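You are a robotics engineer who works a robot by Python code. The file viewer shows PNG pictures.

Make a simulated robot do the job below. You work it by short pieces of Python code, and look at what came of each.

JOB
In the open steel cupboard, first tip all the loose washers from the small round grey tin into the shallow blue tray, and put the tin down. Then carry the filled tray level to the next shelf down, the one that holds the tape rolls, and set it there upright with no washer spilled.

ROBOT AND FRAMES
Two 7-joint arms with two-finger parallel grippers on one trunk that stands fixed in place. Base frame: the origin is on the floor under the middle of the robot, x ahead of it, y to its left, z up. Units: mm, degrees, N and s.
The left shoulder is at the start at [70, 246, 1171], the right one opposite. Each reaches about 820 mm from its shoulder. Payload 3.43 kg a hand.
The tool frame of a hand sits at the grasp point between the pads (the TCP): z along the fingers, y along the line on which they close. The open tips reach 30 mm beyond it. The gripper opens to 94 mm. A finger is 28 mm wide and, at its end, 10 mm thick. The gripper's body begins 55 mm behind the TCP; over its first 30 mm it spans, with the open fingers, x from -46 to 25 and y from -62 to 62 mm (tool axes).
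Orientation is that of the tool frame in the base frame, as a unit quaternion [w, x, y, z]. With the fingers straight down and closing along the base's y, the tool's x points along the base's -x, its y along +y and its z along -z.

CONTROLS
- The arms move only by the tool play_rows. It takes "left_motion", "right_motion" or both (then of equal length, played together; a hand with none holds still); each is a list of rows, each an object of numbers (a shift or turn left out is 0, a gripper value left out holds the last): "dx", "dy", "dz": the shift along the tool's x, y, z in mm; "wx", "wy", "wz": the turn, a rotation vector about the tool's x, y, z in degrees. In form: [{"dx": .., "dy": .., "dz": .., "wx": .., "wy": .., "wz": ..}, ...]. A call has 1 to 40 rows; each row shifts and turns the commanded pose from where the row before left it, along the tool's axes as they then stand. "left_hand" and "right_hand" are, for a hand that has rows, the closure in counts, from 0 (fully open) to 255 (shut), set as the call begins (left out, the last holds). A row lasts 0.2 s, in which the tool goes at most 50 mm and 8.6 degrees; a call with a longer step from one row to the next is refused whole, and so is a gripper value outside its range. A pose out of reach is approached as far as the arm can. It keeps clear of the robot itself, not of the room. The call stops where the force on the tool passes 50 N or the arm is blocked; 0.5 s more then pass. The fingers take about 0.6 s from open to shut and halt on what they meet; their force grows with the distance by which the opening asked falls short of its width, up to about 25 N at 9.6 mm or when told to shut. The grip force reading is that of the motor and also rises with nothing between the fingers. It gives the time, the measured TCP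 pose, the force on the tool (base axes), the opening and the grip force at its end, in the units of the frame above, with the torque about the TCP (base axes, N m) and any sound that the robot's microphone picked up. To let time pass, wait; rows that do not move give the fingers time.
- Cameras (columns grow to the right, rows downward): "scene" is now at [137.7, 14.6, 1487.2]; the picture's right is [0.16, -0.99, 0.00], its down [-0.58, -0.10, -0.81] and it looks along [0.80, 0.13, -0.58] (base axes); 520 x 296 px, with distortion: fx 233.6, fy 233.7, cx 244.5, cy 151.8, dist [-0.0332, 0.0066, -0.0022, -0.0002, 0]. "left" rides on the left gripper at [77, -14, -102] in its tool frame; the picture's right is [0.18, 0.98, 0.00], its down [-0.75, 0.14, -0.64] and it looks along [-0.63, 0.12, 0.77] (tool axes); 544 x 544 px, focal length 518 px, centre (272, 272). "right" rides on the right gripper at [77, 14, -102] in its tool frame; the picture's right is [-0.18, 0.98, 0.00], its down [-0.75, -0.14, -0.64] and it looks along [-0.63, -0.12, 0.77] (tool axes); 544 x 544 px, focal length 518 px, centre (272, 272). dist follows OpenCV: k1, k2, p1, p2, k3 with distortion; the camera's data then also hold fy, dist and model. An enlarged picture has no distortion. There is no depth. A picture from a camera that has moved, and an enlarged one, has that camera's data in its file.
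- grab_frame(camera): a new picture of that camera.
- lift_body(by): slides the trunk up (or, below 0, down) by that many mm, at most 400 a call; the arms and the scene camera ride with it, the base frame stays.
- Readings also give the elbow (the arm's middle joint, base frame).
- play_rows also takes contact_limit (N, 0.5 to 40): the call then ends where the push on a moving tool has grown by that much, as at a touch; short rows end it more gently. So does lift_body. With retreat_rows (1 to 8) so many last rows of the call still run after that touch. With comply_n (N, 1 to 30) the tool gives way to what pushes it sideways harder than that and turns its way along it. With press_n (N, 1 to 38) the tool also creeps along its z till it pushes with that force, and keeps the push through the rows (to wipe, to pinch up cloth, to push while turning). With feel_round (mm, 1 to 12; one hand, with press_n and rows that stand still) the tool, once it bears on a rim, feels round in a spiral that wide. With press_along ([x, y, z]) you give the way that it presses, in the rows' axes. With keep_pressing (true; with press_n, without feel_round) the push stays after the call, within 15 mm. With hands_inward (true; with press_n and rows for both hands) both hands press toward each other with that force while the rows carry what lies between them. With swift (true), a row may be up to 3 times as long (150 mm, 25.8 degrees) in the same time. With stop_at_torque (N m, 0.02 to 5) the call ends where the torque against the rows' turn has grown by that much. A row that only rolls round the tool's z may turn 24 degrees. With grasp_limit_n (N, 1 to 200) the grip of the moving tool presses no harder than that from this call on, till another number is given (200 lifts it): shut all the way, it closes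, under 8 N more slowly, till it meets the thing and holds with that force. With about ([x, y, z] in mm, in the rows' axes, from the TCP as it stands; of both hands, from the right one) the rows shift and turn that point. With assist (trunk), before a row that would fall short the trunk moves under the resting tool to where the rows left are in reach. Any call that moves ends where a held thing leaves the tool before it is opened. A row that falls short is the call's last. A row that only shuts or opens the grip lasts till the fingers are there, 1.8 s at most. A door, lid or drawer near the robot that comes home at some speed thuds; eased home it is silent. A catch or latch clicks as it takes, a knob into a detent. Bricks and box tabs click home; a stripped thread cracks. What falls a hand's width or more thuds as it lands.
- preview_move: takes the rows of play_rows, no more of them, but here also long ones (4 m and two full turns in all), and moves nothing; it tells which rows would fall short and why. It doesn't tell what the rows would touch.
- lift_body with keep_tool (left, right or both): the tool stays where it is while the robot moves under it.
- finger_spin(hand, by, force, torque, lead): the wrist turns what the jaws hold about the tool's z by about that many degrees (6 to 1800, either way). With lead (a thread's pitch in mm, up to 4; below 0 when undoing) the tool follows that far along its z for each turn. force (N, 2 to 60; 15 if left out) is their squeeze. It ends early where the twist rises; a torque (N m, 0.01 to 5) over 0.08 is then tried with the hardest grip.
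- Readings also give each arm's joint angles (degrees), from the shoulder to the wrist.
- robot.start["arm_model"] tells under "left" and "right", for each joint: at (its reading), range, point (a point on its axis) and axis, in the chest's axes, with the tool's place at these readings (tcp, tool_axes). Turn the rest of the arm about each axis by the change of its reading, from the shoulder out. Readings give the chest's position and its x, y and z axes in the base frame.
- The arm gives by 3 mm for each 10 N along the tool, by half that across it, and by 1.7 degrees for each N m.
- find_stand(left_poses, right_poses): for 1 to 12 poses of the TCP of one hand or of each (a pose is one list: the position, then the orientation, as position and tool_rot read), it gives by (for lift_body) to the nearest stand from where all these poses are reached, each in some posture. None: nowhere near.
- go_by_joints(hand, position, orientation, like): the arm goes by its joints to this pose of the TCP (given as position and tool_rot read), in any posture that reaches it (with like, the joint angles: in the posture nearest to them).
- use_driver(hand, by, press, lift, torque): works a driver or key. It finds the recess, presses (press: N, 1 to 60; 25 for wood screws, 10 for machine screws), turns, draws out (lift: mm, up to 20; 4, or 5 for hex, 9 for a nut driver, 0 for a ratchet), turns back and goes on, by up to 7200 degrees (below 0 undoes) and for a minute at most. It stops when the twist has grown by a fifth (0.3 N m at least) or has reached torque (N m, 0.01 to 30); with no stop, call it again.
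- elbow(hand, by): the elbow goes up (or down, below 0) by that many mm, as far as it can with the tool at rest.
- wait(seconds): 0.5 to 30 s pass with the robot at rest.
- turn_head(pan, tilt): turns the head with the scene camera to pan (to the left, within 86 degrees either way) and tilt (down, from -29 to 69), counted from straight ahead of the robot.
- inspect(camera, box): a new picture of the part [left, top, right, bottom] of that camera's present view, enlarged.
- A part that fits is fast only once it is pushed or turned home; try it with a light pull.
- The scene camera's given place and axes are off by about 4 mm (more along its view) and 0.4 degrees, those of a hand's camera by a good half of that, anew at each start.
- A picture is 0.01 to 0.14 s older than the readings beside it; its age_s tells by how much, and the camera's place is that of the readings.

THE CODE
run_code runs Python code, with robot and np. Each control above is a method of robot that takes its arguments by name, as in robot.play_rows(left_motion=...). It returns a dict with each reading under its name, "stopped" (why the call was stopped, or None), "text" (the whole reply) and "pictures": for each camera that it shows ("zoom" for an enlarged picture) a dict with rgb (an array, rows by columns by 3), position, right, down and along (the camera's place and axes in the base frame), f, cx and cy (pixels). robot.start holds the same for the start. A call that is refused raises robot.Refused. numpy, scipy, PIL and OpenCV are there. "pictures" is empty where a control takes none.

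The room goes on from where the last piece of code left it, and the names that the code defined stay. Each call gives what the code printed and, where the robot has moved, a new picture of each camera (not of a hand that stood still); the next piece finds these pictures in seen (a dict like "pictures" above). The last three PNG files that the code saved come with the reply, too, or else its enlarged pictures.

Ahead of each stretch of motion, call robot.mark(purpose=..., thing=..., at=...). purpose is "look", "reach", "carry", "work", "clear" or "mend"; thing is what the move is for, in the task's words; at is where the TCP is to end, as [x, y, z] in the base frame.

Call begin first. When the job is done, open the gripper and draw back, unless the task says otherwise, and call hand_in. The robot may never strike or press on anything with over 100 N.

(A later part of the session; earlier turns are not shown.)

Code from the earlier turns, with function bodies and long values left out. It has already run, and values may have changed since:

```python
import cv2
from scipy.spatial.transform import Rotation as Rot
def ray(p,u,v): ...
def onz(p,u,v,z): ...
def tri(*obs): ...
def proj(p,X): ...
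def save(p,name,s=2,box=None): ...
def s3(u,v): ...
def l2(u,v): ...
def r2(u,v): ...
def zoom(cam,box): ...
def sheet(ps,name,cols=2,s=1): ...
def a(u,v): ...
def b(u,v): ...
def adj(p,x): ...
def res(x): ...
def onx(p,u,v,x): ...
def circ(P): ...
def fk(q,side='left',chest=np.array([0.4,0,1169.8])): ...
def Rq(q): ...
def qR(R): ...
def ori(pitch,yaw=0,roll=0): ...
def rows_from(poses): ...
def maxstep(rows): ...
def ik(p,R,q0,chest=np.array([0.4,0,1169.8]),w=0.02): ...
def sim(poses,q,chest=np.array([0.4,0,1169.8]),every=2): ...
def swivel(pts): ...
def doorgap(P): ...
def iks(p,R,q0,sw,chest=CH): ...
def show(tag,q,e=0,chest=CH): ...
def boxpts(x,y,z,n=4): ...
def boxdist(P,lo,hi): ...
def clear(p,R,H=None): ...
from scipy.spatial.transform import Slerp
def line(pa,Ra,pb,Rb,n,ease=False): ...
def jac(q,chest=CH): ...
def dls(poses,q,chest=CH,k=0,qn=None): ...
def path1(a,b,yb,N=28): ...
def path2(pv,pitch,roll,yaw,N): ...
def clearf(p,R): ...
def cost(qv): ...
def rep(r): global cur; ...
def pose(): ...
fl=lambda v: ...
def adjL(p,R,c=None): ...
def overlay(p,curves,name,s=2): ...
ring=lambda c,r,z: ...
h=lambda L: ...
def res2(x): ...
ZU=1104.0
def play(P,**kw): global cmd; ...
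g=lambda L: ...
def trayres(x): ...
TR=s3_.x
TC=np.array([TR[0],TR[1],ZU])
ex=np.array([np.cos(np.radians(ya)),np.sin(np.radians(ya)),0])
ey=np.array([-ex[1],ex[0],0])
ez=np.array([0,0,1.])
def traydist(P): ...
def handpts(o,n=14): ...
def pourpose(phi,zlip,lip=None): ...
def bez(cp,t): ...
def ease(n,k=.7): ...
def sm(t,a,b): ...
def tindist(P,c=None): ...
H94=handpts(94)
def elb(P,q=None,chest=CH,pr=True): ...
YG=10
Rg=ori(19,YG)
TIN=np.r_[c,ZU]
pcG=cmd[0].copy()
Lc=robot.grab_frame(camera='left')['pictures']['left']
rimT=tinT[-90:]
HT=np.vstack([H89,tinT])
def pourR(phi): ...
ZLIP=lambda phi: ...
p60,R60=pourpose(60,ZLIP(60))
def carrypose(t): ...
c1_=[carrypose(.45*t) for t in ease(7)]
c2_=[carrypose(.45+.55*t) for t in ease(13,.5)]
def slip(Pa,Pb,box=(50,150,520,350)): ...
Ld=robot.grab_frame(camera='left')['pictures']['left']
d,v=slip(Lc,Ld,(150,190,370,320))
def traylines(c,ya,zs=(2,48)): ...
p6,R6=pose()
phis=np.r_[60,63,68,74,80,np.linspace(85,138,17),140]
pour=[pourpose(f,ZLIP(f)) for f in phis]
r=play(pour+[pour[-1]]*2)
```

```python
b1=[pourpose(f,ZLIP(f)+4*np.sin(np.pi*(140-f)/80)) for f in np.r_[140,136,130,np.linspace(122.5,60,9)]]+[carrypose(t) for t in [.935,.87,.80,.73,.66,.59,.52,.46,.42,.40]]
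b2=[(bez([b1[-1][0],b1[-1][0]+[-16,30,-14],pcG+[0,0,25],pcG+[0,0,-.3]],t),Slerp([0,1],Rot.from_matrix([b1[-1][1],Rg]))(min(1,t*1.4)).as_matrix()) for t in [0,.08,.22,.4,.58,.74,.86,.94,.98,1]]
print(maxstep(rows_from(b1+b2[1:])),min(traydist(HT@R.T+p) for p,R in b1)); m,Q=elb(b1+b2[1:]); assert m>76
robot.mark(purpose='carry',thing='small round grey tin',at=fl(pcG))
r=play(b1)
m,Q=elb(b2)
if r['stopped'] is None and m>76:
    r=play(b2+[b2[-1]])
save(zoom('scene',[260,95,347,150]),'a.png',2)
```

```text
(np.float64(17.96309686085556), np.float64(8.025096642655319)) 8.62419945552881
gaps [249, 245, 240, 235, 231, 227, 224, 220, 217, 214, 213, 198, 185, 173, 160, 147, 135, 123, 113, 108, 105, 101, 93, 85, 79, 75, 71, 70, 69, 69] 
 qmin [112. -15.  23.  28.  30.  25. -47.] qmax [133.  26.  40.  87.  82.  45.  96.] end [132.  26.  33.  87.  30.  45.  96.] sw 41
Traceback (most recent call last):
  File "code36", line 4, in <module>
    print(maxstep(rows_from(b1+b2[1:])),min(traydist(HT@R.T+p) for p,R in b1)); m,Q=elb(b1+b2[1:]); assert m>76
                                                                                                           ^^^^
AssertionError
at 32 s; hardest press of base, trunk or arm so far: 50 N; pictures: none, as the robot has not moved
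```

```python
YP=17; Rz=Rot.from_euler('z',YP-YG,degrees=True).as_matrix(); Rp=Rz@Rg
TINP=np.array([744,244,ZU]); pP=TINP+Rz@(pcG-TIN)
b2=[(bez([b1[-1][0],b1[-1][0]+[-16,30,-14],pP+[0,0,25],pP+[0,0,-.3]],t),Slerp([0,1],Rot.from_matrix([b1[-1][1],Rp]))(min(1,t*1.3)).as_matrix()) for t in [0,.08,.22,.4,.58,.74,.86,.94,.98,1]]
m,Q=elb(b1+b2[1:]); elb(line(pP,Rp,pP-75*Rp[:,2],Rp,4),Q[-1]); assert m>80
robot.mark(purpose='carry',thing='small round grey tin',at=fl(pP))
r=play(b1)
m,Q=elb(b2)
if r['stopped'] is None and m>78:
    r=play(b2+[b2[-1]])
save(zoom('scene',[260,95,347,150]),'a.png',2)
```

```text
gaps [249, 245, 240, 235, 231, 227, 224, 220, 217, 214, 213, 198, 185, 173, 160, 147, 135, 123, 113, 108, 105, 103, 99, 96, 95, 96, 94, 93, 93, 93] 
 qmin [112. -15.  23.  28.  35.  25. -47.] qmax [133.  20.  40.  84.  82.  52.  96.] end [131.  20.  31.  84.  35.  52.  96.] sw 36
gaps [92, 92, 92, 93] 
 qmin [135.  21.  31.  89.  34.  54.  97.] qmax [143.  22.  31. 102.  35.  60.  98.] end [143.  22.  31. 102.  34.  60.  98.] sw 35
t 36.8 stopped None
   left_position [768.9, 190.3, 1193.2]
   left_tool_rot [-0.032, 0.814, 0.018, 0.579]
   left_force [-0.4, -0.7, -0.7]
   left_ft_torque [0.02, -0.04, 0.05]
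   left_gripper_width 89.4
   left_finger_force 24.9
   left_joint angles [130.7, 18.7, 37.6, 75.3, 47.2, 38.2, 81.2]
   left_elbow [296.5, 322.3, 1333.3]
   chest position [-0.3, -0.3, 1169.8]
   right_position [468.4, -140.8, 1415.9]
   door gap [101.]
   {"left joints allow a turn about the tool's z of": [180.0, -160.0], 'hardest press of base, trunk or arm so far': '50 N', 'stops so far': 1}
   off [-0.41  1.86 -0.82] [-0.25  0.22 -0.46]
gaps [101, 97, 94, 93, 94, 92, 91, 91, 91] 
 qmin [131.  19.  32.  76.  35.  40.  83.] qmax [133.  21.  37.  84.  45.  52.  95.] end [131.  21.  32.  84.  35.  52.  95.] sw 37
t 39.1 stopped None
   left_position [741.0, 242.7, 1141.0]
   left_tool_rot [-0.084, 0.807, 0.12, 0.572]
   left_force [0.3, -0.5, 0.3]
   left_ft_torque [0.0, 0.01, 0.02]
   left_gripper_width 89.4
   left_finger_force 24.9
   left_joint angles [131.6, 20.5, 31.8, 84.5, 35.7, 51.3, 95.6]
   left_elbow [291.7, 334.5, 1336.5]
   chest position [0.0, -0.4, 1170.6]
   right_position [468.1, -140.8, 1416.0]
   door gap [90.]
   {"left joints allow a turn about the tool's z of": [140.0, -150.0], 'hardest press of base, trunk or arm so far': '50 N', 'stops so far': 1}
   off [-0.13 -0.42  0.8 ] [-0.2   0.31 -0.15]
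at 39 s; hardest press of base, trunk or arm so far: 50 N; pictures: scene, left, a.png
```

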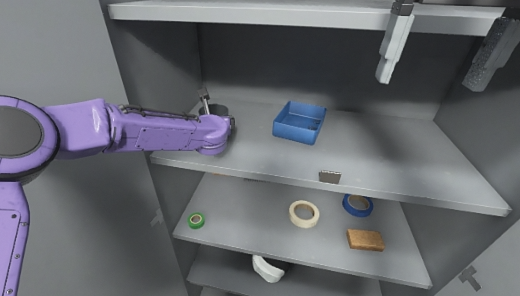

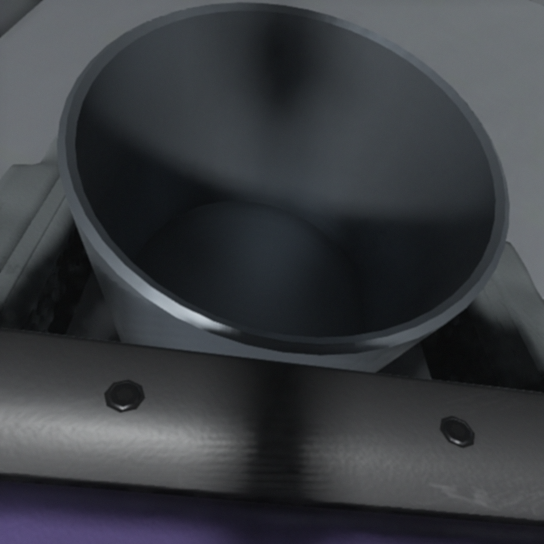

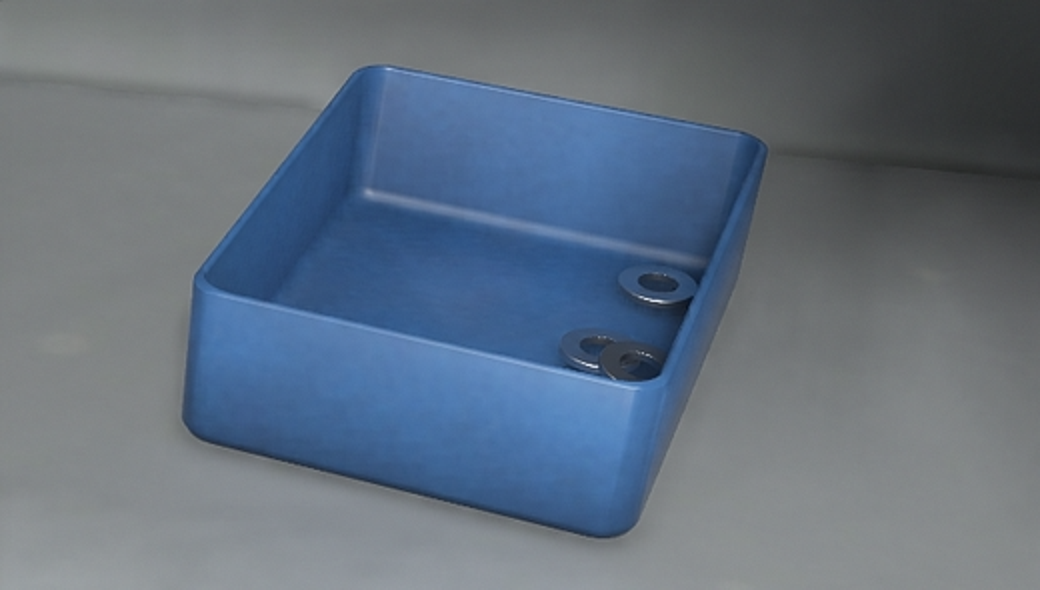

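```python
Rr=zoom('right',[360,220,500,360]); save(Rr,'r.png',1.6)
TH=36; Rt=ori(TH,TR[2]); pt=TC+ex*(-TR[3]+52)+ey*(TR[4]-1.3)+ez*(48-12)
pret=pt-62*Rt[:,2]+ez*10
pc=cmd[0]; pb=pc-62*Rp[:,2]
pm=np.array([668,178,1186.]); Rm=ori(22,12)
out1=line(pc,Rp,pb,Rp,1)[:1]+[(pc+(pb-pc)*t,Rp) for t in (.1,.35,.68,1)]+[(bez([pb,pb-22*Rp[:,2],pm+[-8,25,-8],pm],t),Slerp([0,1],Rot.from_matrix([Rp,Rm]))(t).as_matrix()) for t in (.3,.6,.85,1)]
out2=[(bez([pm,pm+[8,-50,18],pret+[-45,20,18],pret],t),Slerp([0,1],Rot.from_matrix([Rm,Rt]))(t).as_matrix()) for t in ease(9)]
print([round(tindist(H94@R.T+p,TINP)) for p,R in out1+out2],[round(traydist(H94@R.T+p)) for p,R in out2])
m,Q=elb(out1); m,Q=elb(out2,Q[-1]); print(np.array(Q).round())
m,Q=elb(line(pret,Rt,pt,Rt,4),Q[-1]); qt=Q[-1]; print('tray clear',traydist(handpts(32,30)@Rt.T+pt))
trayT=(traylines(TC,TR[2],(0,24,48))-pt)@Rt
ZL=755.
Rl=ori(TH,0); pl=np.array([690,180,ZL+36])
for yb in (-20,20,60):
    up=[(bez([pt,pt+[0,0,70],pt+[-60,0,58],[560,yb+10,1196],[432,yb,1192]],t),Rt) for t in ease(20)]
    dn=[(np.array([432,yb+(150-yb)*sm(t,0.2,1),1192-350*t]),ori(TH,TR[2]*(1-t))) for t in ease(16)]
    inn=line(dn[-1][0],Rl,pl,Rl,8)
    print(yb); m,Q=elb(up,qt); m,Q=elb(dn,Q[-1]); m,Q=elb(inn,Q[-1])
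```

```text
[4, 4, 4, 5, 11, 16, 15, 14, 14, 14, 14, 13, 14, 22, 37, 53, 61, 65, 64] [76, 72, 65, 56, 46, 31, 17, 11, 12, 13]
gaps [92, 92, 92, 92, 90, 93, 98, 103] 
 qmin [132.  20.  31.  86.  34.  53.  91.] qmax [145.  23.  35. 103.  43.  59.  97.] end [145.  21.  35. 100.  43.  57.  91.] sw 35
gaps [104, 106, 109, 113, 119, 124, 128, 132, 135] 
 qmin [122.  11.  36.  59.  44.  43.  28.] qmax [145.  21.  55. 100.  88.  56.  89.] end [122.  11.  55.  59.  88.  44.  28.] sw 51
[[145.  21.  36. 100.  44.  56.  89.]
 [144.  20.  37.  98.  47.  54.  86.]
 [143.  19.  39.  95.  52.  52.  81.]
 [140.  18.  42.  90.  59.  48.  73.]
 [136.  16.  45.  82.  68.  45.  62.]
 [131.  15.  48.  74.  76.  43.  50.]
 [126.  13.  51.  67.  83.  43.  39.]
 [123.  12.  54.  62.  86.  43.  32.]
 [122.  11.  55.  59.  88.  44.  28.]]
gaps [142, 152, 163, 179] 
 qmin [108.   1.  55.  35.  89.  43.  14.] qmax [119.   9.  59.  55.  93.  43.  26.] end [108.   1.  59.  35.  93.  43.  14.] sw 56
tray clear 4.040204509976547
-20
gaps [180, 181, 181, 180, 177, 170, 160, 150, 141, 134, 131, 131, 134, 137, 140, 143, 145, 146, 147, 148] 
 qmin [108.   1.  51.  34.  70.  44.  13.] qmax [161.  17.  61. 125.  94.  59.  82.] end [161.  17.  61. 125.  72.  59.  82.] sw 27
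gaps [151, 154, 159, 167, 179, 188, 193, 192, 190, 187, 187, 187, 189, 190, 192, 193] 
 qmin [117.  -4.  17. 126.  -5.  59.  84.] qmax [161.  16.  60. 140.  70.  83. 146.] end [117.  -4.  17. 131.  -5.  83. 146.] sw 18
gaps [181, 171, 162, 156, 151, 149, 148, 150] 
 qmin [ 98.  -2.  15.  72.  -5.  35. 143.] qmax [117.   4.  16. 126.   8.  77. 145.] end [ 98.   3.  15.  72.   8.  35. 143.] sw 18
20
gaps [180, 181, 181, 180, 176, 169, 159, 146, 135, 125, 119, 114, 112, 111, 111, 111, 112, 113, 113, 113] 
 qmin [108.   1.  50.  34.  69.  44.  13.] qmax [163.  25.  59. 131.  94.  58.  80.] end [163.  25.  57. 131.  70.  58.  80.] sw 31
gaps [116, 119, 123, 130, 141, 150, 156, 158, 158, 158, 159, 161, 163, 166, 167, 169] 
 qmin [116.   1.  19. 131.  -7.  58.  82.] qmax [163.  24.  57. 141.  69.  85. 140.] end [116.   1.  19. 131.  -7.  85. 140.] sw 24
gaps [157, 148, 141, 136, 133, 132, 133, 138] 
 qmin [ 97.   3.  17.  72.  -7.  35. 138.] qmax [115.   7.  19. 126.   8.  78. 140.] end [ 97.   6.  19.  72.   8.  35. 138.] sw 23
60
gaps [180, 181, 181, 180, 176, 168, 157, 143, 129, 117, 106, 97, 90, 85, 82, 80, 79, 79, 79, 79] 
 qmin [108.   1.  48.  34.  67.  44.  13.] qmax [165.  33.  59. 136.  94.  58.  76.] end [165.  33.  53. 136.  69.  58.  76.] sw 36
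gaps [81, 83, 87, 92, 101, 109, 115, 119, 122, 125, 128, 132, 135, 138, 140, 142] 
 qmin [114.   6.  21. 131. -10.  58.  78.] qmax [165.  32.  52. 144.  67.  87. 134.] end [114.   6.  21. 131. -10.  87. 134.] sw 30
gaps [131, 123, 117, 114, 113, 114, 117, 124] 
 qmin [ 95.   8.  20.  72.  -8.  37. 132.] qmax [113.  12.  24. 126.   8.  80. 134.] end [ 95.   9.  24.  72.   8.  37. 132.] sw 29
at 39 s; hardest press of base, trunk or arm so far: 50 N; pictures: r.png
```

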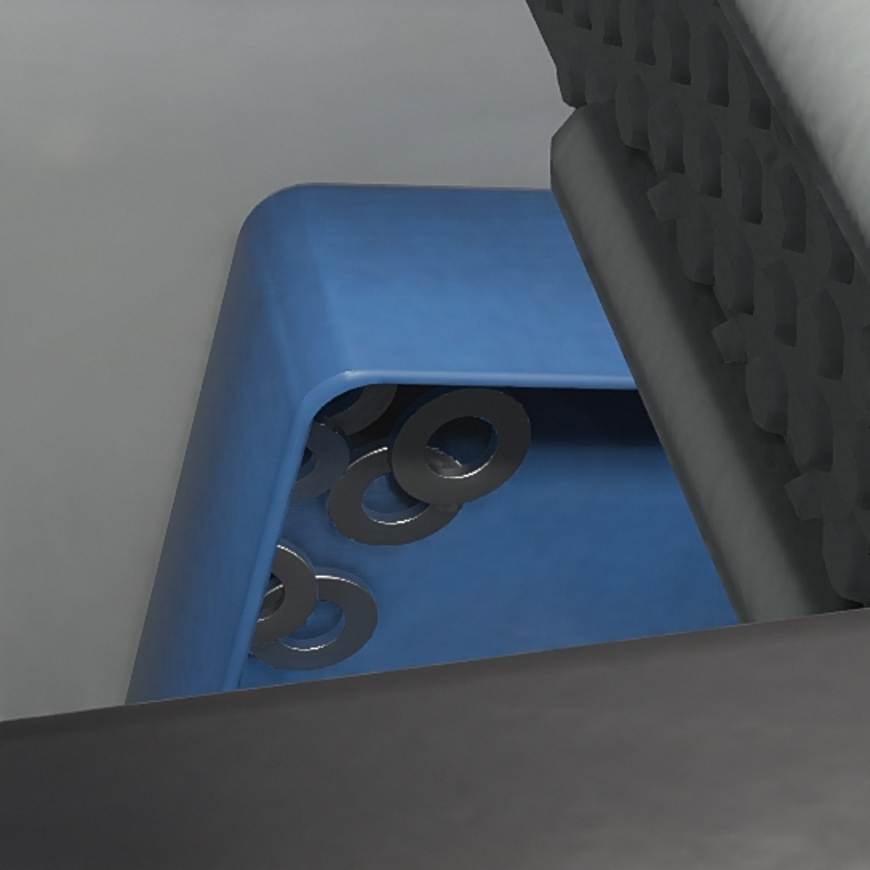

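```python
robot.mark(purpose='clear',thing='small round grey tin',at=fl(pm))
rep(robot.play_rows(left_motion=[{}],left_hand=0))
assert cur['left_gripper_width']>93
r=play(out1)
m,Q=elb(out2); assert r['stopped'] is None and m>88
robot.mark(purpose='reach',thing='shallow blue tray',at=fl(pt))
r=play(out2,left_hand=160)
p8,R8=pose(); L8=robot.grab_frame(camera='left')['pictures']['left']; l8=adjL(L8,R8)
overlay(l8,[(traylines(TC,TR[2]),(255,0,0))],'l.png')
```

```text
t 39.7 stopped None
   left_position [741.3, 242.9, 1140.7]
   left_tool_rot [-0.084, 0.807, 0.12, 0.572]
   left_force [-0.3, 0.2, 0.7]
   left_ft_torque [0.02, 0.06, 0.0]
   left_gripper_width 94.1
   left_finger_force 0.1
   left_joint angles [131.6, 20.6, 31.8, 84.5, 35.7, 51.3, 95.6]
   left_elbow [291.7, 334.5, 1336.5]
   chest position [0.2, -0.4, 1170.6]
   right_position [468.3, -140.8, 1415.9]
   door gap [90.]
   {'left_mean force': [-0.34, -0.3, 0.28], 'right_mean force': [-0.16, -0.05, -0.05], "left joints allow a turn about the tool's z of": [140.0, -150.0], 'hardest press of base, trunk or arm so far': '50 N', 'stops so far': 1}
t 41.8 stopped None
   left_position [667.0, 179.9, 1187.6]
   left_tool_rot [-0.057, 0.826, 0.085, 0.555]
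   left_force [0.5, -0.4, -0.9]
   left_ft_torque [-0.01, -0.01, 0.0]
   left_gripper_width 94.1
   left_finger_force 0.0
   left_joint angles [145.3, 21.0, 34.9, 100.5, 43.8, 55.9, 90.3]
   left_elbow [245.8, 333.8, 1381.0]
   chest position [-1.5, -0.4, 1169.3]
   right_position [468.2, -140.9, 1415.9]
   door gap [103.]
   {"left joints allow a turn about the tool's z of": [150.0, -160.0], 'hardest press of base, trunk or arm so far': '50 N', 'stops so far': 1}
   off [-1.   1.9  1.6] [-0.05  0.2  -0.26]
gaps [105, 107, 110, 115, 120, 124, 129, 132, 135] 
 qmin [122.  11.  36.  59.  45.  43.  28.] qmax [145.  20.  55. 100.  88.  56.  89.] end [122.  11.  55.  59.  88.  44.  28.] sw 50
t 44.2 stopped None
   left_position [758.9, 67.6, 1187.1]
   left_tool_rot [0.055, 0.886, -0.103, 0.448]
   left_force [0.8, 0.0, -0.9]
   left_ft_torque [-0.03, 0.05, 0.0]
   left_gripper_width 34.6
   left_finger_force 0.1
   left_joint angles [121.7, 12.0, 55.3, 59.3, 88.7, 44.1, 27.1]
   left_elbow [323.8, 284.1, 1308.2]
   chest position [-1.3, -0.5, 1169.3]
   right_position [468.3, -141.0, 1415.9]
   door gap [131.]
   {"left joints allow a turn about the tool's z of": [200.0, -140.0], 'hardest press of base, trunk or arm so far': '50 N', 'stops so far': 1}
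   off [0.27 0.84 0.66] [-0.22  0.38 -0.46]
at 44 s; hardest press of base, trunk or arm so far: 50 N; pictures: scene, left, l.png
```

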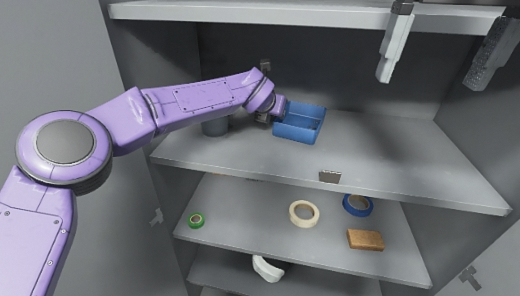

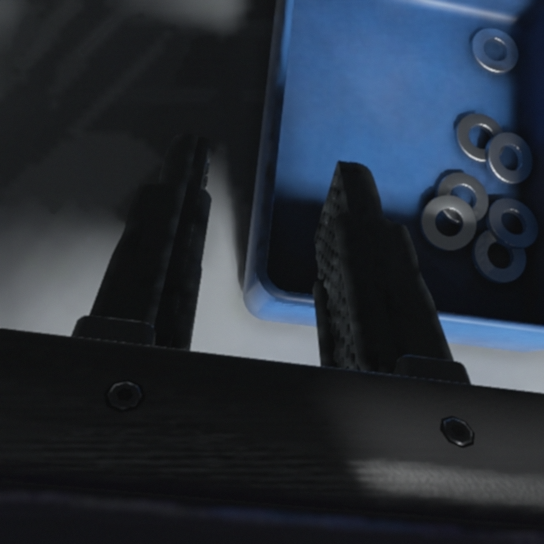

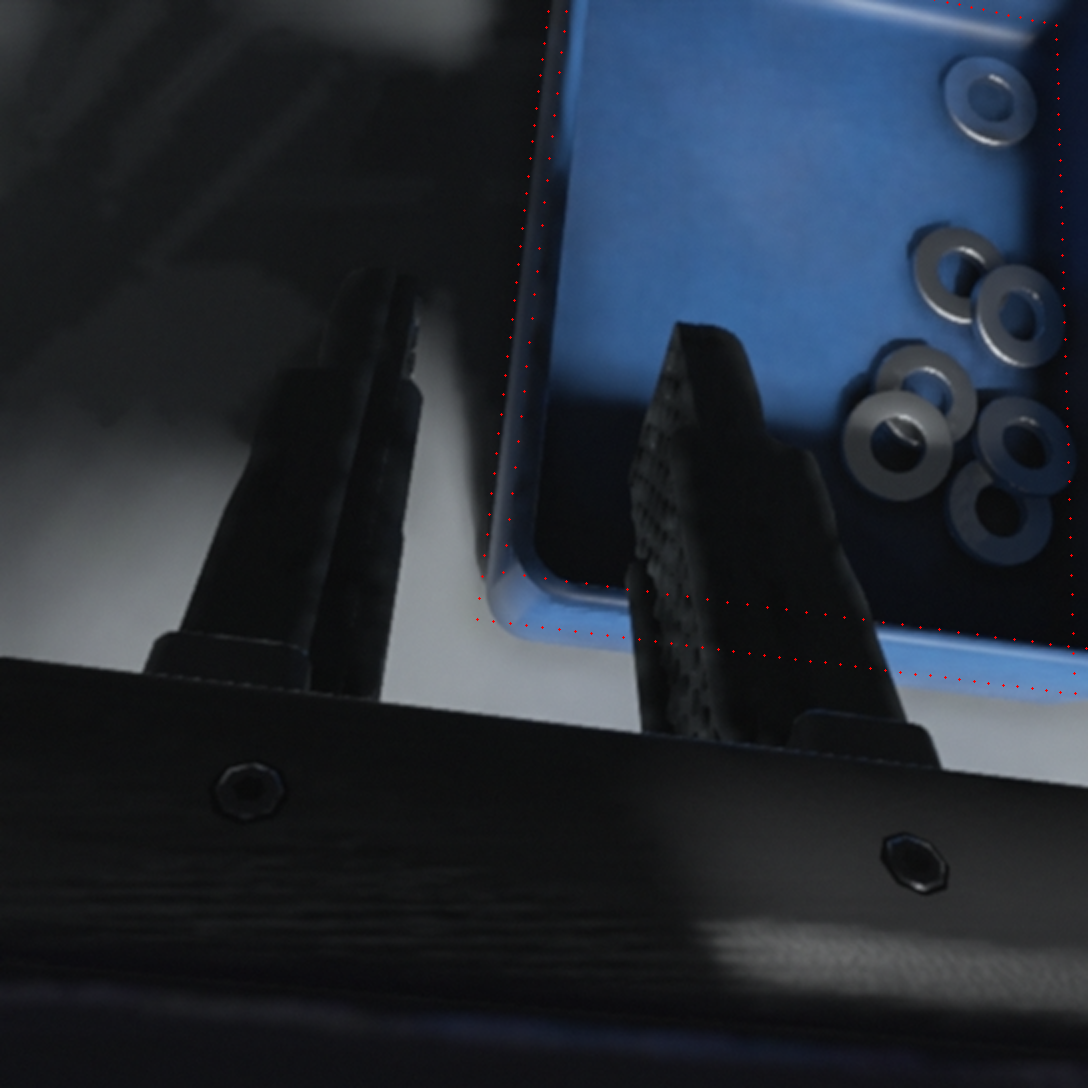

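```python
Z8=zoom('left',[200,0,544,344]); z8=adjL(Z8,R8); Z8b=dict(z8); Z8b['rgb']=np.clip((np.asarray(Z8['rgb'])/255.)**0.65*290,0,255)
overlay(Z8b,[(traylines(TC,TR[2]),(255,0,0))],'l.png')
save(zoom('scene',[180,60,340,150]),'a.png',2)
```

```text
at 44 s; hardest press of base, trunk or arm so far: 50 N; pictures: l.png, a.png
```

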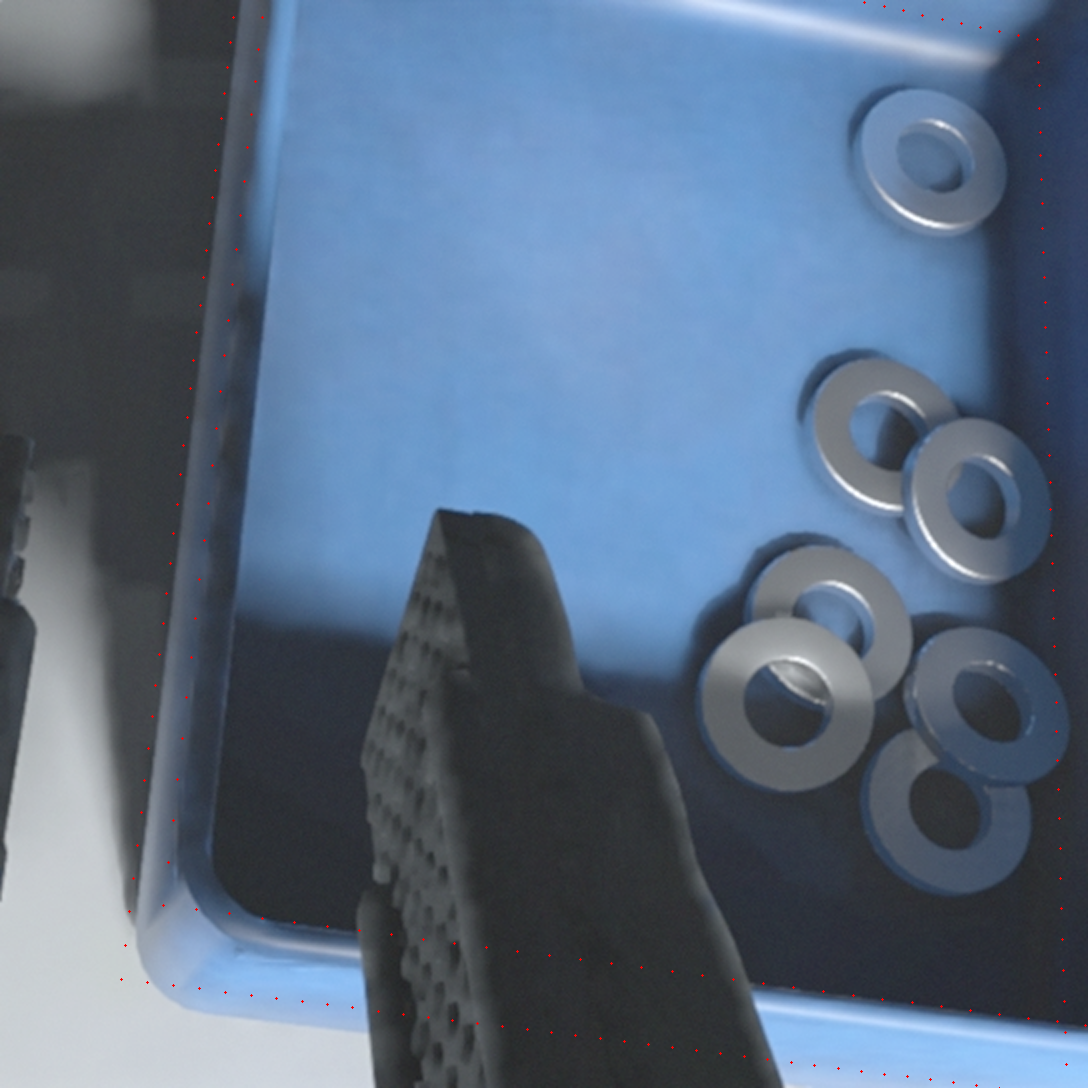

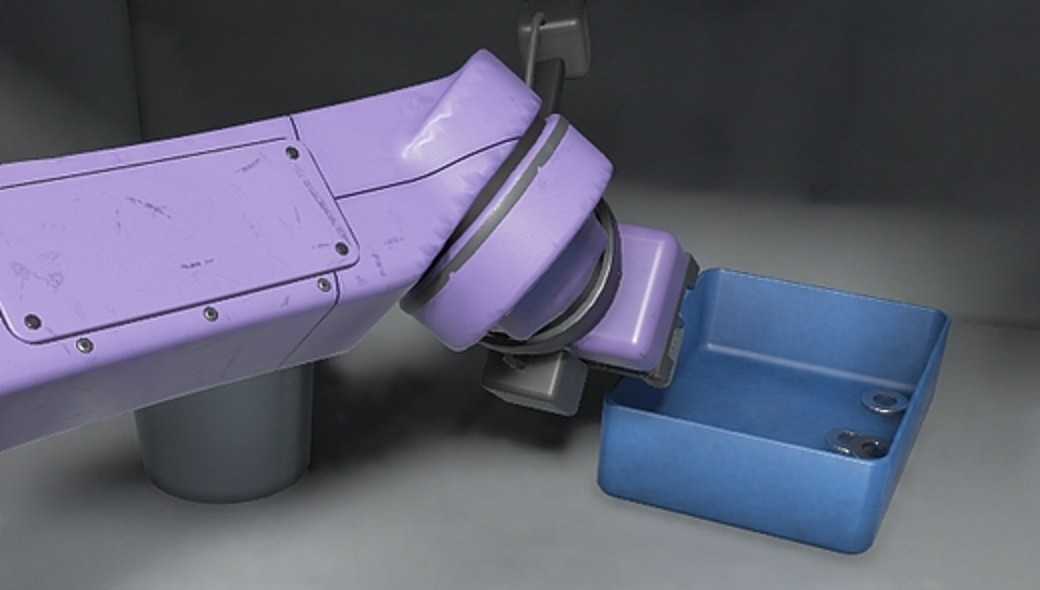

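```python
loc=lambda P:np.array([(P-TC)@ex,(P-TC)@ey])
fi=[loc(onz(z8,u,v,ZU+48)) for u,v in h([(290,923),(355,931),(760,985),(1080,1023)])]; fo=[loc(onz(z8,u,v,ZU+47)) for u,v in h([(290,958),(355,966),(780,1016),(1080,1052)])]
li=[loc(onz(z8,u,v,ZU+48)) for u,v in h([(213,850),(236,600),(266,290),(298,5)])]; lo=[loc(onz(z8,u,v,ZU+47)) for u,v in h([(180,850),(206,600),(238,300),(274,5)])]
fb=[loc(onz(z8,u,v,ZU+2)) for u,v in h([(215,1014),(360,1031)])]; lb=[loc(onz(z8,u,v,ZU+2)) for u,v in h([(139,900),(172,600),(207,290),(240,5)])]
for n_,x in zip(('fi','fo','fb','li','lo','lb'),(fi,fo,fb,li,lo,lb)): print(n_,np.array(x).round(1).tolist())
xf=np.mean([x[0] for x in fo]); yw=np.mean([x[1] for x in li[:3]+lo[:3]]); print(xf,yw)
assert abs(xf+88)<3 and abs(yw-63)<3
pt=TC+ex*(xf+52.5)+ey*yw+ez*36
P=[(bez([pret,pt-40*Rt[:,2]+ez*8,pt-14*Rt[:,2]+ez*4,pt],t),Rt) for t in ease(7)]
m,Q=elb(P)
robot.mark(purpose='reach',thing='shallow blue tray',at=fl(pt))
r=play(P)
```

```text
fi [[-86.2, 52.3], [-86.2, 45.6], [-86.3, 2.0], [-85.9, -34.5]]
fo [[-89.6, 51.8], [-89.6, 45.1], [-89.1, -0.8], [-88.9, -35.1]]
fb [[-89.1, 52.9], [-89.0, 33.9]]
li [[-79.8, 60.9], [-52.5, 61.2], [-15.4, 61.5], [22.4, 61.2]]
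lo [[-80.0, 64.1], [-52.6, 64.2], [-16.6, 64.3], [22.7, 63.9]]
lb [[-75.6, 64.2], [-34.0, 64.4], [13.6, 64.5], [61.9, 64.5]]
-89.27805298860257 62.697472271578484
gaps [136, 140, 147, 157, 167, 173, 175] 
 qmin [109.   2.  55.  37.  88.  43.  16.] qmax [121.  11.  58.  58.  93.  44.  28.] end [109.   2.  58.  37.  93.  43.  16.] sw 55
t 45.9 stopped None
   left_position [804.1, 56.2, 1141.2]
   left_tool_rot [0.055, 0.886, -0.102, 0.449]
   left_force [0.1, -0.9, -0.5]
   left_ft_torque [-0.05, -0.01, -0.04]
   left_gripper_width 34.6
   left_finger_force 0.2
   left_joint angles [108.4, 2.2, 59.2, 36.7, 92.9, 43.3, 15.0]
   left_elbow [347.8, 231.2, 1246.5]
   chest position [-1.3, -0.5, 1169.3]
   right_position [468.3, -141.0, 1415.9]
   door gap [176.]
   {"left joints allow a turn about the tool's z of": [180.0, -150.0], 'hardest press of base, trunk or arm so far': '50 N', 'stops so far': 1}
   off [-0.47  1.29  1.2 ] [-0.28  0.28 -0.35]
at 46 s; hardest press of base, trunk or arm so far: 50 N; pictures: scene, left
```

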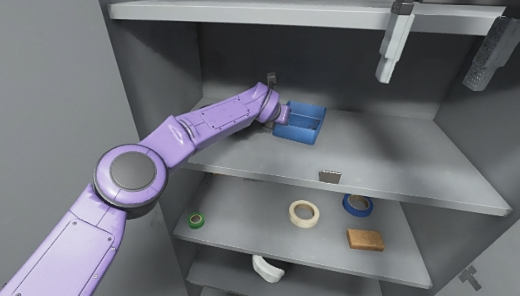

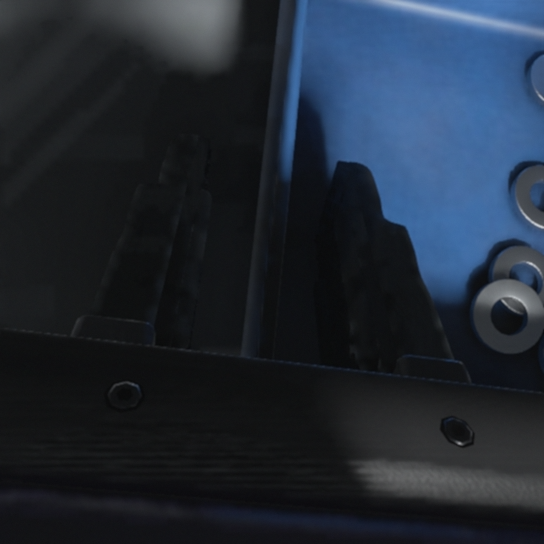

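```python
rep(robot.play_rows(left_motion=[{},{},{}],left_hand=255))
Ta=robot.grab_frame(camera='left')['pictures']['left']; Sa=zoom('scene',[255,85,342,150]); pT,RT=pose()
assert 1<cur['left_gripper_width']<12
robot.mark(purpose='carry',thing='filled blue tray',at=fl(pl))
P=[(pt+ez*z,Rt) for z in (0,2,7,12,15)]
r=play(P+[P[-1]]*2)
Tb=robot.grab_frame(camera='left')['pictures']['left']; Sb=zoom('scene',[255,85,342,150])
sheet([Ta,Tb],'a.png',s=1.4); sheet([Sa,Sb],'b.png',s=1.5)
```

```text
t 47.1 stopped None
   left_position [804.1, 56.0, 1141.1]
   left_tool_rot [0.054, 0.886, -0.103, 0.449]
   left_force [0.0, -0.7, 1.2]
   left_ft_torque [0.16, 0.15, 0.02]
   left_gripper_width 6.8
   left_finger_force 25.3
   left_joint angles [108.4, 2.1, 59.1, 36.6, 92.9, 43.3, 15.1]
   left_elbow [351.6, 233.5, 1246.6]
   chest position [-1.5, -0.5, 1169.3]
   right_position [468.1, -141.0, 1415.9]
   door gap [172.]
   {'left_mean force': [0.1, 0.06, 0.66], 'right_mean force': [0.0, -0.23, 0.1], "left joints allow a turn about the tool's z of": [180.0, -150.0], 'hardest press of base, trunk or arm so far': '50 N', 'stops so far': 1}
t 48.4 stopped None
   left_position [803.5, 55.6, 1154.7]
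   left_tool_rot [0.053, 0.887, -0.103, 0.448]
   left_force [-0.3, -0.8, -1.4]
   left_ft_torque [0.11, -0.02, -0.01]
   left_gripper_width 6.8
   left_finger_force 24.8
   left_joint angles [109.3, 1.7, 59.9, 35.5, 93.4, 45.3, 13.0]
   left_elbow [349.1, 227.4, 1250.1]
   chest position [-1.1, -0.3, 1169.3]
   right_position [468.6, -140.8, 1415.8]
   door gap [179.]
   {'left_mean force': [-0.13, 0.0, -1.48], 'right_mean force': [0.05, -0.34, -0.03], "left joints allow a turn about the tool's z of": [180.0, -160.0], 'hardest press of base, trunk or arm so far': '50 N', 'stops so far': 1}
   off [-1.07  0.69 -0.3 ] [-0.01  0.41 -0.35]
a.png 544 544
b.png 520 295
at 48 s; hardest press of base, trunk or arm so far: 50 N; pictures: scene, left, a.png, b.png
```

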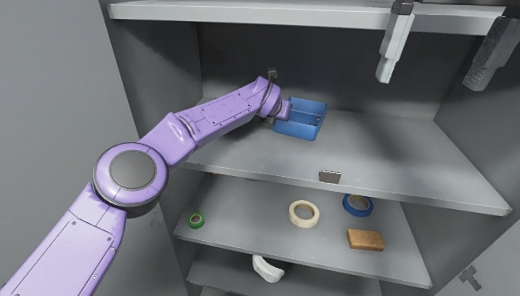

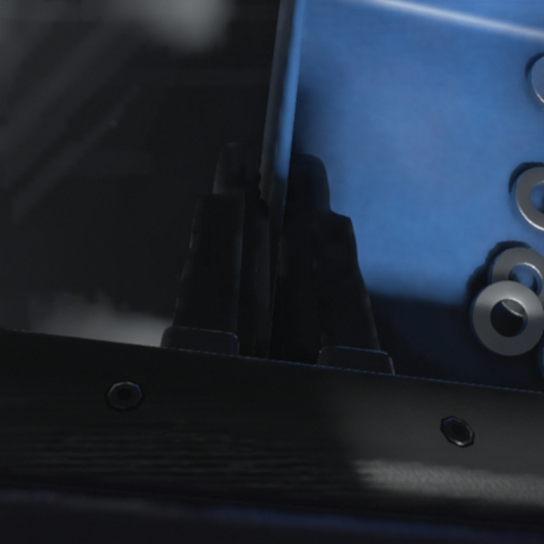

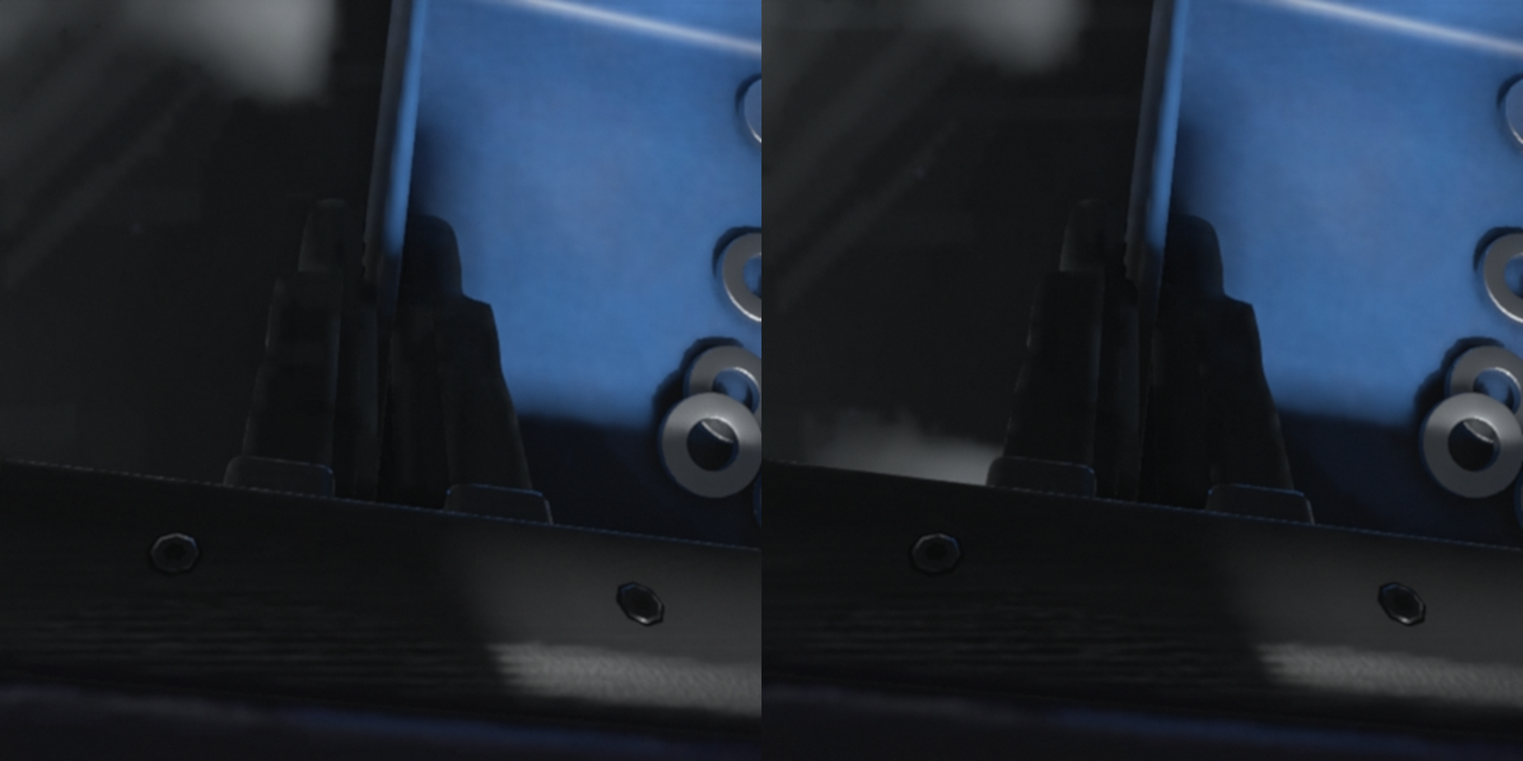

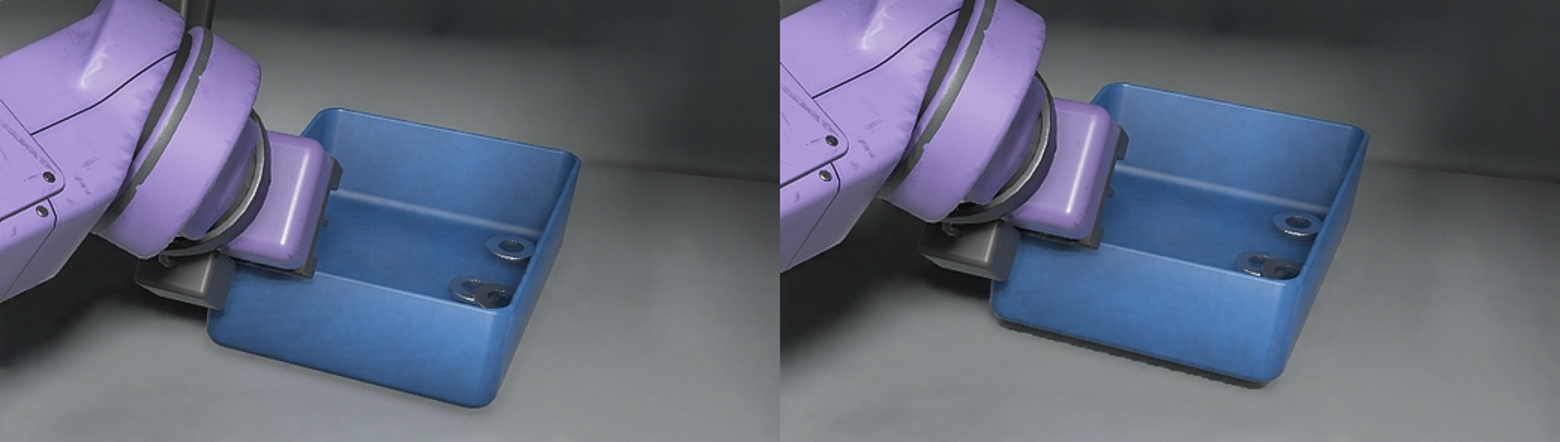

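```python
TC2=TC+ex*(xf+TR[3])+ey*(yw+1.5-TR[4])
e_=np.array([[a_,b_,0] for a_ in np.linspace(-1,1,30) for b_ in np.linspace(-1,1,24)])
trayW=np.vstack([traylines(TC2,TR[2],(0,12,24,36,48)),TC2+e_[:,:1]*TR[3]*ex+e_[:,1:2]*TR[4]*ey]); trayT=(trayW-pT)@RT
H7=handpts(7,8); HY=np.vstack([H7,trayT])
pc=cmd[0]; pl=np.array([690,170,ZL+36]); pk=np.array([430,-20,1190.])
up=[(bez([pc,pc+[-10,0,50],pc+[-130,-20,42],[540,-15,1197],pk],t),Rt) for t in ease(19,.75)]
cp=[pk,[428,-20,1040],[425,-15,900],[430,150,840],[600,172,845],pl+[0,0,55],pl+[0,0,16]]
dn=[(bez(cp,t),ori(TH,TR[2]*(1-sm(t,.3,.8)))) for t in ease(30,.75)]
def allclear(P):
    o={}
    for p,R in P:
        W=HY@R.T+p
        for k,v in dict(shelf=boxdist(W,(577,-483,1079),(995,377,1104)),low=boxdist(W,(577,-483,730),(995,377,755)),catch=boxdist(W,(576,-116,1104),(600,-68,1138)),tin=tindist(W,TINP),cream=boxdist(W,(708,-135,755),(815,-32,782)),green=boxdist(W,(610,275,755),(676,340,776))).items(): o.setdefault(k,[]).append(round(v))
    return o
for P in (up,dn):
    o=allclear(P); print({k:min(v) for k,v in o.items()},maxstep(rows_from(P))); print(o['shelf'],o['low'])
m,Q=elb(up); m2,Q2=elb(dn,Q[-1])
print('forearm-shelf',min(boxdist(np.linspace(*fk(q)[2][[3,5]],20),(577,-483,1079),(995,377,1104)) for q in Q+Q2))
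print(robot.preview_move(left_motion=rows_from(up+dn[2::2]))['text'])
```

```text
{'shelf': 13, 'low': 362, 'catch': 17, 'tin': 64, 'cream': 335, 'green': 407} (np.float64(43.06772544914883), np.float64(0.0))
[13, 16, 19, 24, 29, 36, 42, 47, 51, 54, 55, 55, 54, 53, 52, 52, 51, 52, 55, 57] [362, 365, 368, 373, 378, 385, 391, 396, 400, 403, 404, 404, 403, 402, 401, 400, 400, 400, 399, 399]
{'shelf': 30, 'low': 14, 'catch': 33, 'tin': 19, 'cream': 57, 'green': 50} (np.float64(35.33324818072347), np.float64(2.2335416302841575))
[57, 51, 44, 37, 31, 30, 30, 30, 30, 44, 68, 96, 123, 120, 111, 102, 94, 87, 77, 70, 72, 76, 80, 84, 88, 92, 95, 98, 100, 102, 104] [399, 392, 383, 373, 360, 344, 324, 301, 274, 245, 215, 184, 154, 128, 105, 87, 74, 63, 56, 51, 46, 42, 38, 34, 31, 27, 24, 21, 18, 16, 14]
gaps [179, 178, 175, 171, 164, 154, 145, 136, 132, 130, 131, 133, 137, 140, 142, 144, 145, 146, 146] 
 qmin [109.   1.  51.  35.  69.  45.  14.] qmax [160.  17.  61. 126.  93.  60.  82.] end [160.  17.  61. 126.  71.  60.  82.] sw 28
gaps [148, 150, 153, 157, 161, 167, 174, 181, 187, 192, 193, 190, 183, 173, 161, 150, 142, 136, 133, 132, 133, 133, 135, 136, 137, 138, 139, 139, 139, 139] 
 qmin [99.  0. 20. 74. -1. 36. 84.] qmax [160.  17.  61. 134.  69.  68. 137.] end [ 99.   6.  20.  74.  11.  36. 135.] sw 24
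forearm-shelf 118.10392382296024
every row is in reach
at 48 s; hardest press of base, trunk or arm so far: 50 N; pictures: scene
```

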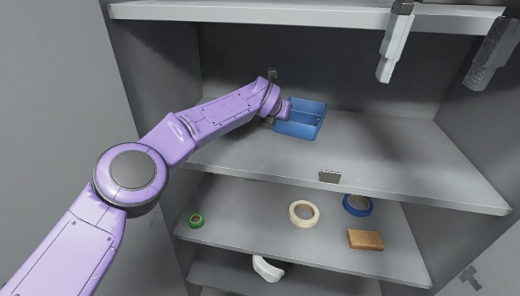

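```python
robot.mark(purpose='carry',thing='filled blue tray',at=fl(pl))
r=play(up)
p9,R9=pose(); L9=robot.grab_frame(camera='left')['pictures']['left']
print(slip(Tb,L9,(440,230,520,360)))
overlay(adjL(L9,R9),[(np.array([[577.5,y,ZU] for y in range(-200,200,5)]),(255,0,0))],'l.png',1.5)
```

```text
t 52.7 stopped None
   left_position [429.5, -16.6, 1191.1]
   left_tool_rot [0.053, 0.886, -0.103, 0.448]
   left_force [0.1, 0.5, -2.0]
   left_ft_torque [0.11, -0.01, 0.01]
   left_gripper_width 6.8
   left_finger_force 24.6
   left_joint angles [153.4, 21.2, 66.2, 126.0, 64.7, 67.8, 78.4]
   left_elbow [204.7, 327.5, 1414.9]
   chest position [-1.2, -0.3, 1169.1]
   right_position [468.4, -140.7, 1415.8]
   door gap [120.]
   {"left joints allow a turn about the tool's z of": [250.0, -180.0], 'hardest press of base, trunk or arm so far': '50 N', 'stops so far': 1}
   off [-0.5  3.4  1.1] [-0.01  0.36 -0.36]
(array([0, 0]), 0.7422822117805481)
at 53 s; hardest press of base, trunk or arm so far: 50 N; pictures: scene, left, l.png
```

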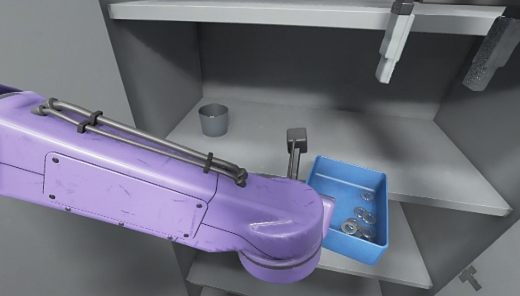

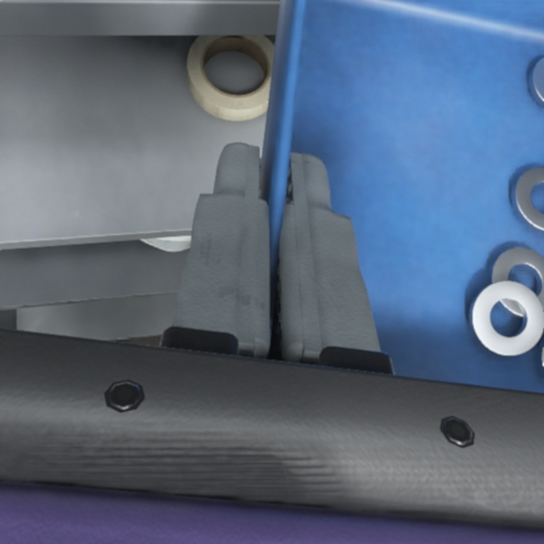

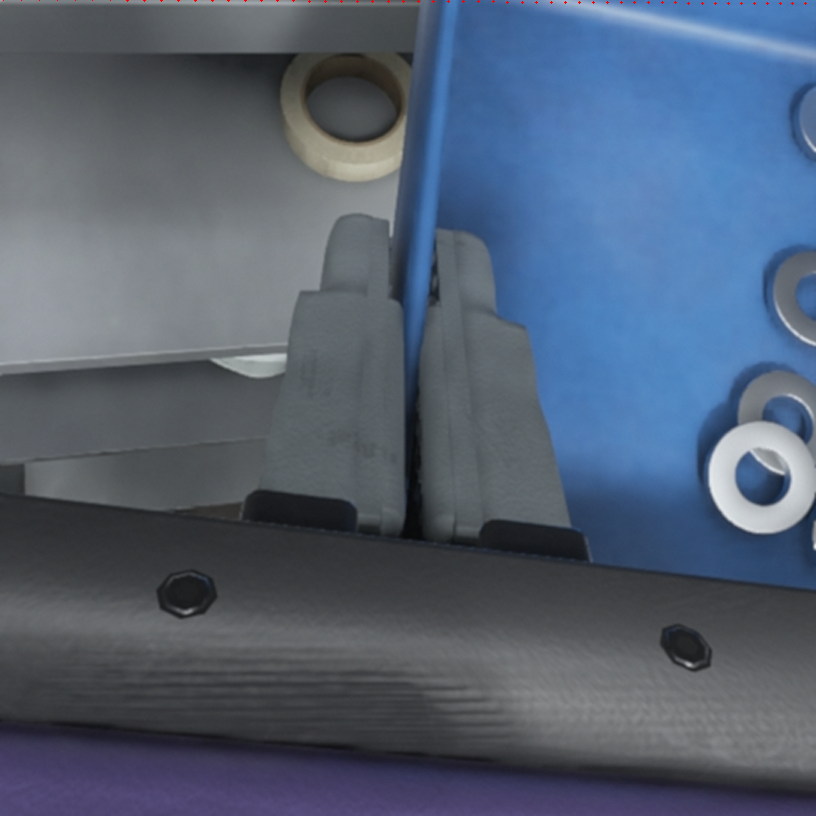

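```python
l9=adjL(L9,R9); print('low edge',onx(l9,0,243,577.5),onx(l9,185,231,577.5))
pl=np.array([690,155,ZL+36])
cp=[pk,[428,-20,1040],[425,-15,900],[430,120,845],[600,157,850],pl+[0,0,58],pl+[0,0,20]]
dn=[(bez(cp,t),ori(TH,TR[2]*(1-sm(t,.3,.75)))) for t in ease(28,.75)]
o=allclear(dn); print({k:min(v) for k,v in o.items()},maxstep(rows_from(dn)))
m,Q=elb(dn); assert m>100
r=play(dn)
p10,R10=pose(); L10=robot.grab_frame(camera='left')['pictures']['left']; print(slip(L9,L10,(440,230,520,360)))
save(zoom('scene',[170,160,380,280]),'a.png',2.5)
```

```text
low edge [577.5  185.06 756.47] [577.5   -6.66 751.91]
{'shelf': 30, 'low': 18, 'catch': 33, 'tin': 33, 'cream': 48, 'green': 65} (np.float64(36.42604526641381), np.float64(2.669539873922898))
gaps [126, 128, 130, 134, 138, 144, 150, 157, 163, 166, 164, 159, 150, 140, 130, 123, 118, 116, 115, 117, 119, 121, 123, 125, 125, 126, 127, 127] 
 qmin [97.  5. 26. 74.  1. 39. 81.] qmax [153.  20.  66. 134.  63.  72. 127.] end [ 97.   9.  28.  74.  13.  39. 124.] sw 33
t 58.8 stopped None
   left_position [688.9, 153.6, 812.3]
   left_tool_rot [0.0, 0.893, 0.001, 0.451]
   left_force [-0.2, -0.4, -1.5]
   left_ft_torque [0.12, 0.06, -0.02]
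   left_gripper_width 6.8
   left_finger_force 24.9
   left_joint angles [97.7, 9.4, 27.7, 74.5, 13.4, 38.8, 123.7]
   left_elbow [357.7, 281.4, 1181.9]
   chest position [1.1, 0.6, 1169.2]
   right_position [468.5, -140.9, 1415.8]
   door gap [125.]
   {"left joints allow a turn about the tool's z of": [110.0, -140.0], 'hardest press of base, trunk or arm so far': '50 N', 'stops so far': 1}
   off [-1.1 -1.4  1.3] [-0.05  0.41  0.1 ]
(array([-3,  2]), 0.926664412021637)
at 59 s; hardest press of base, trunk or arm so far: 50 N; pictures: scene, left, a.png
```

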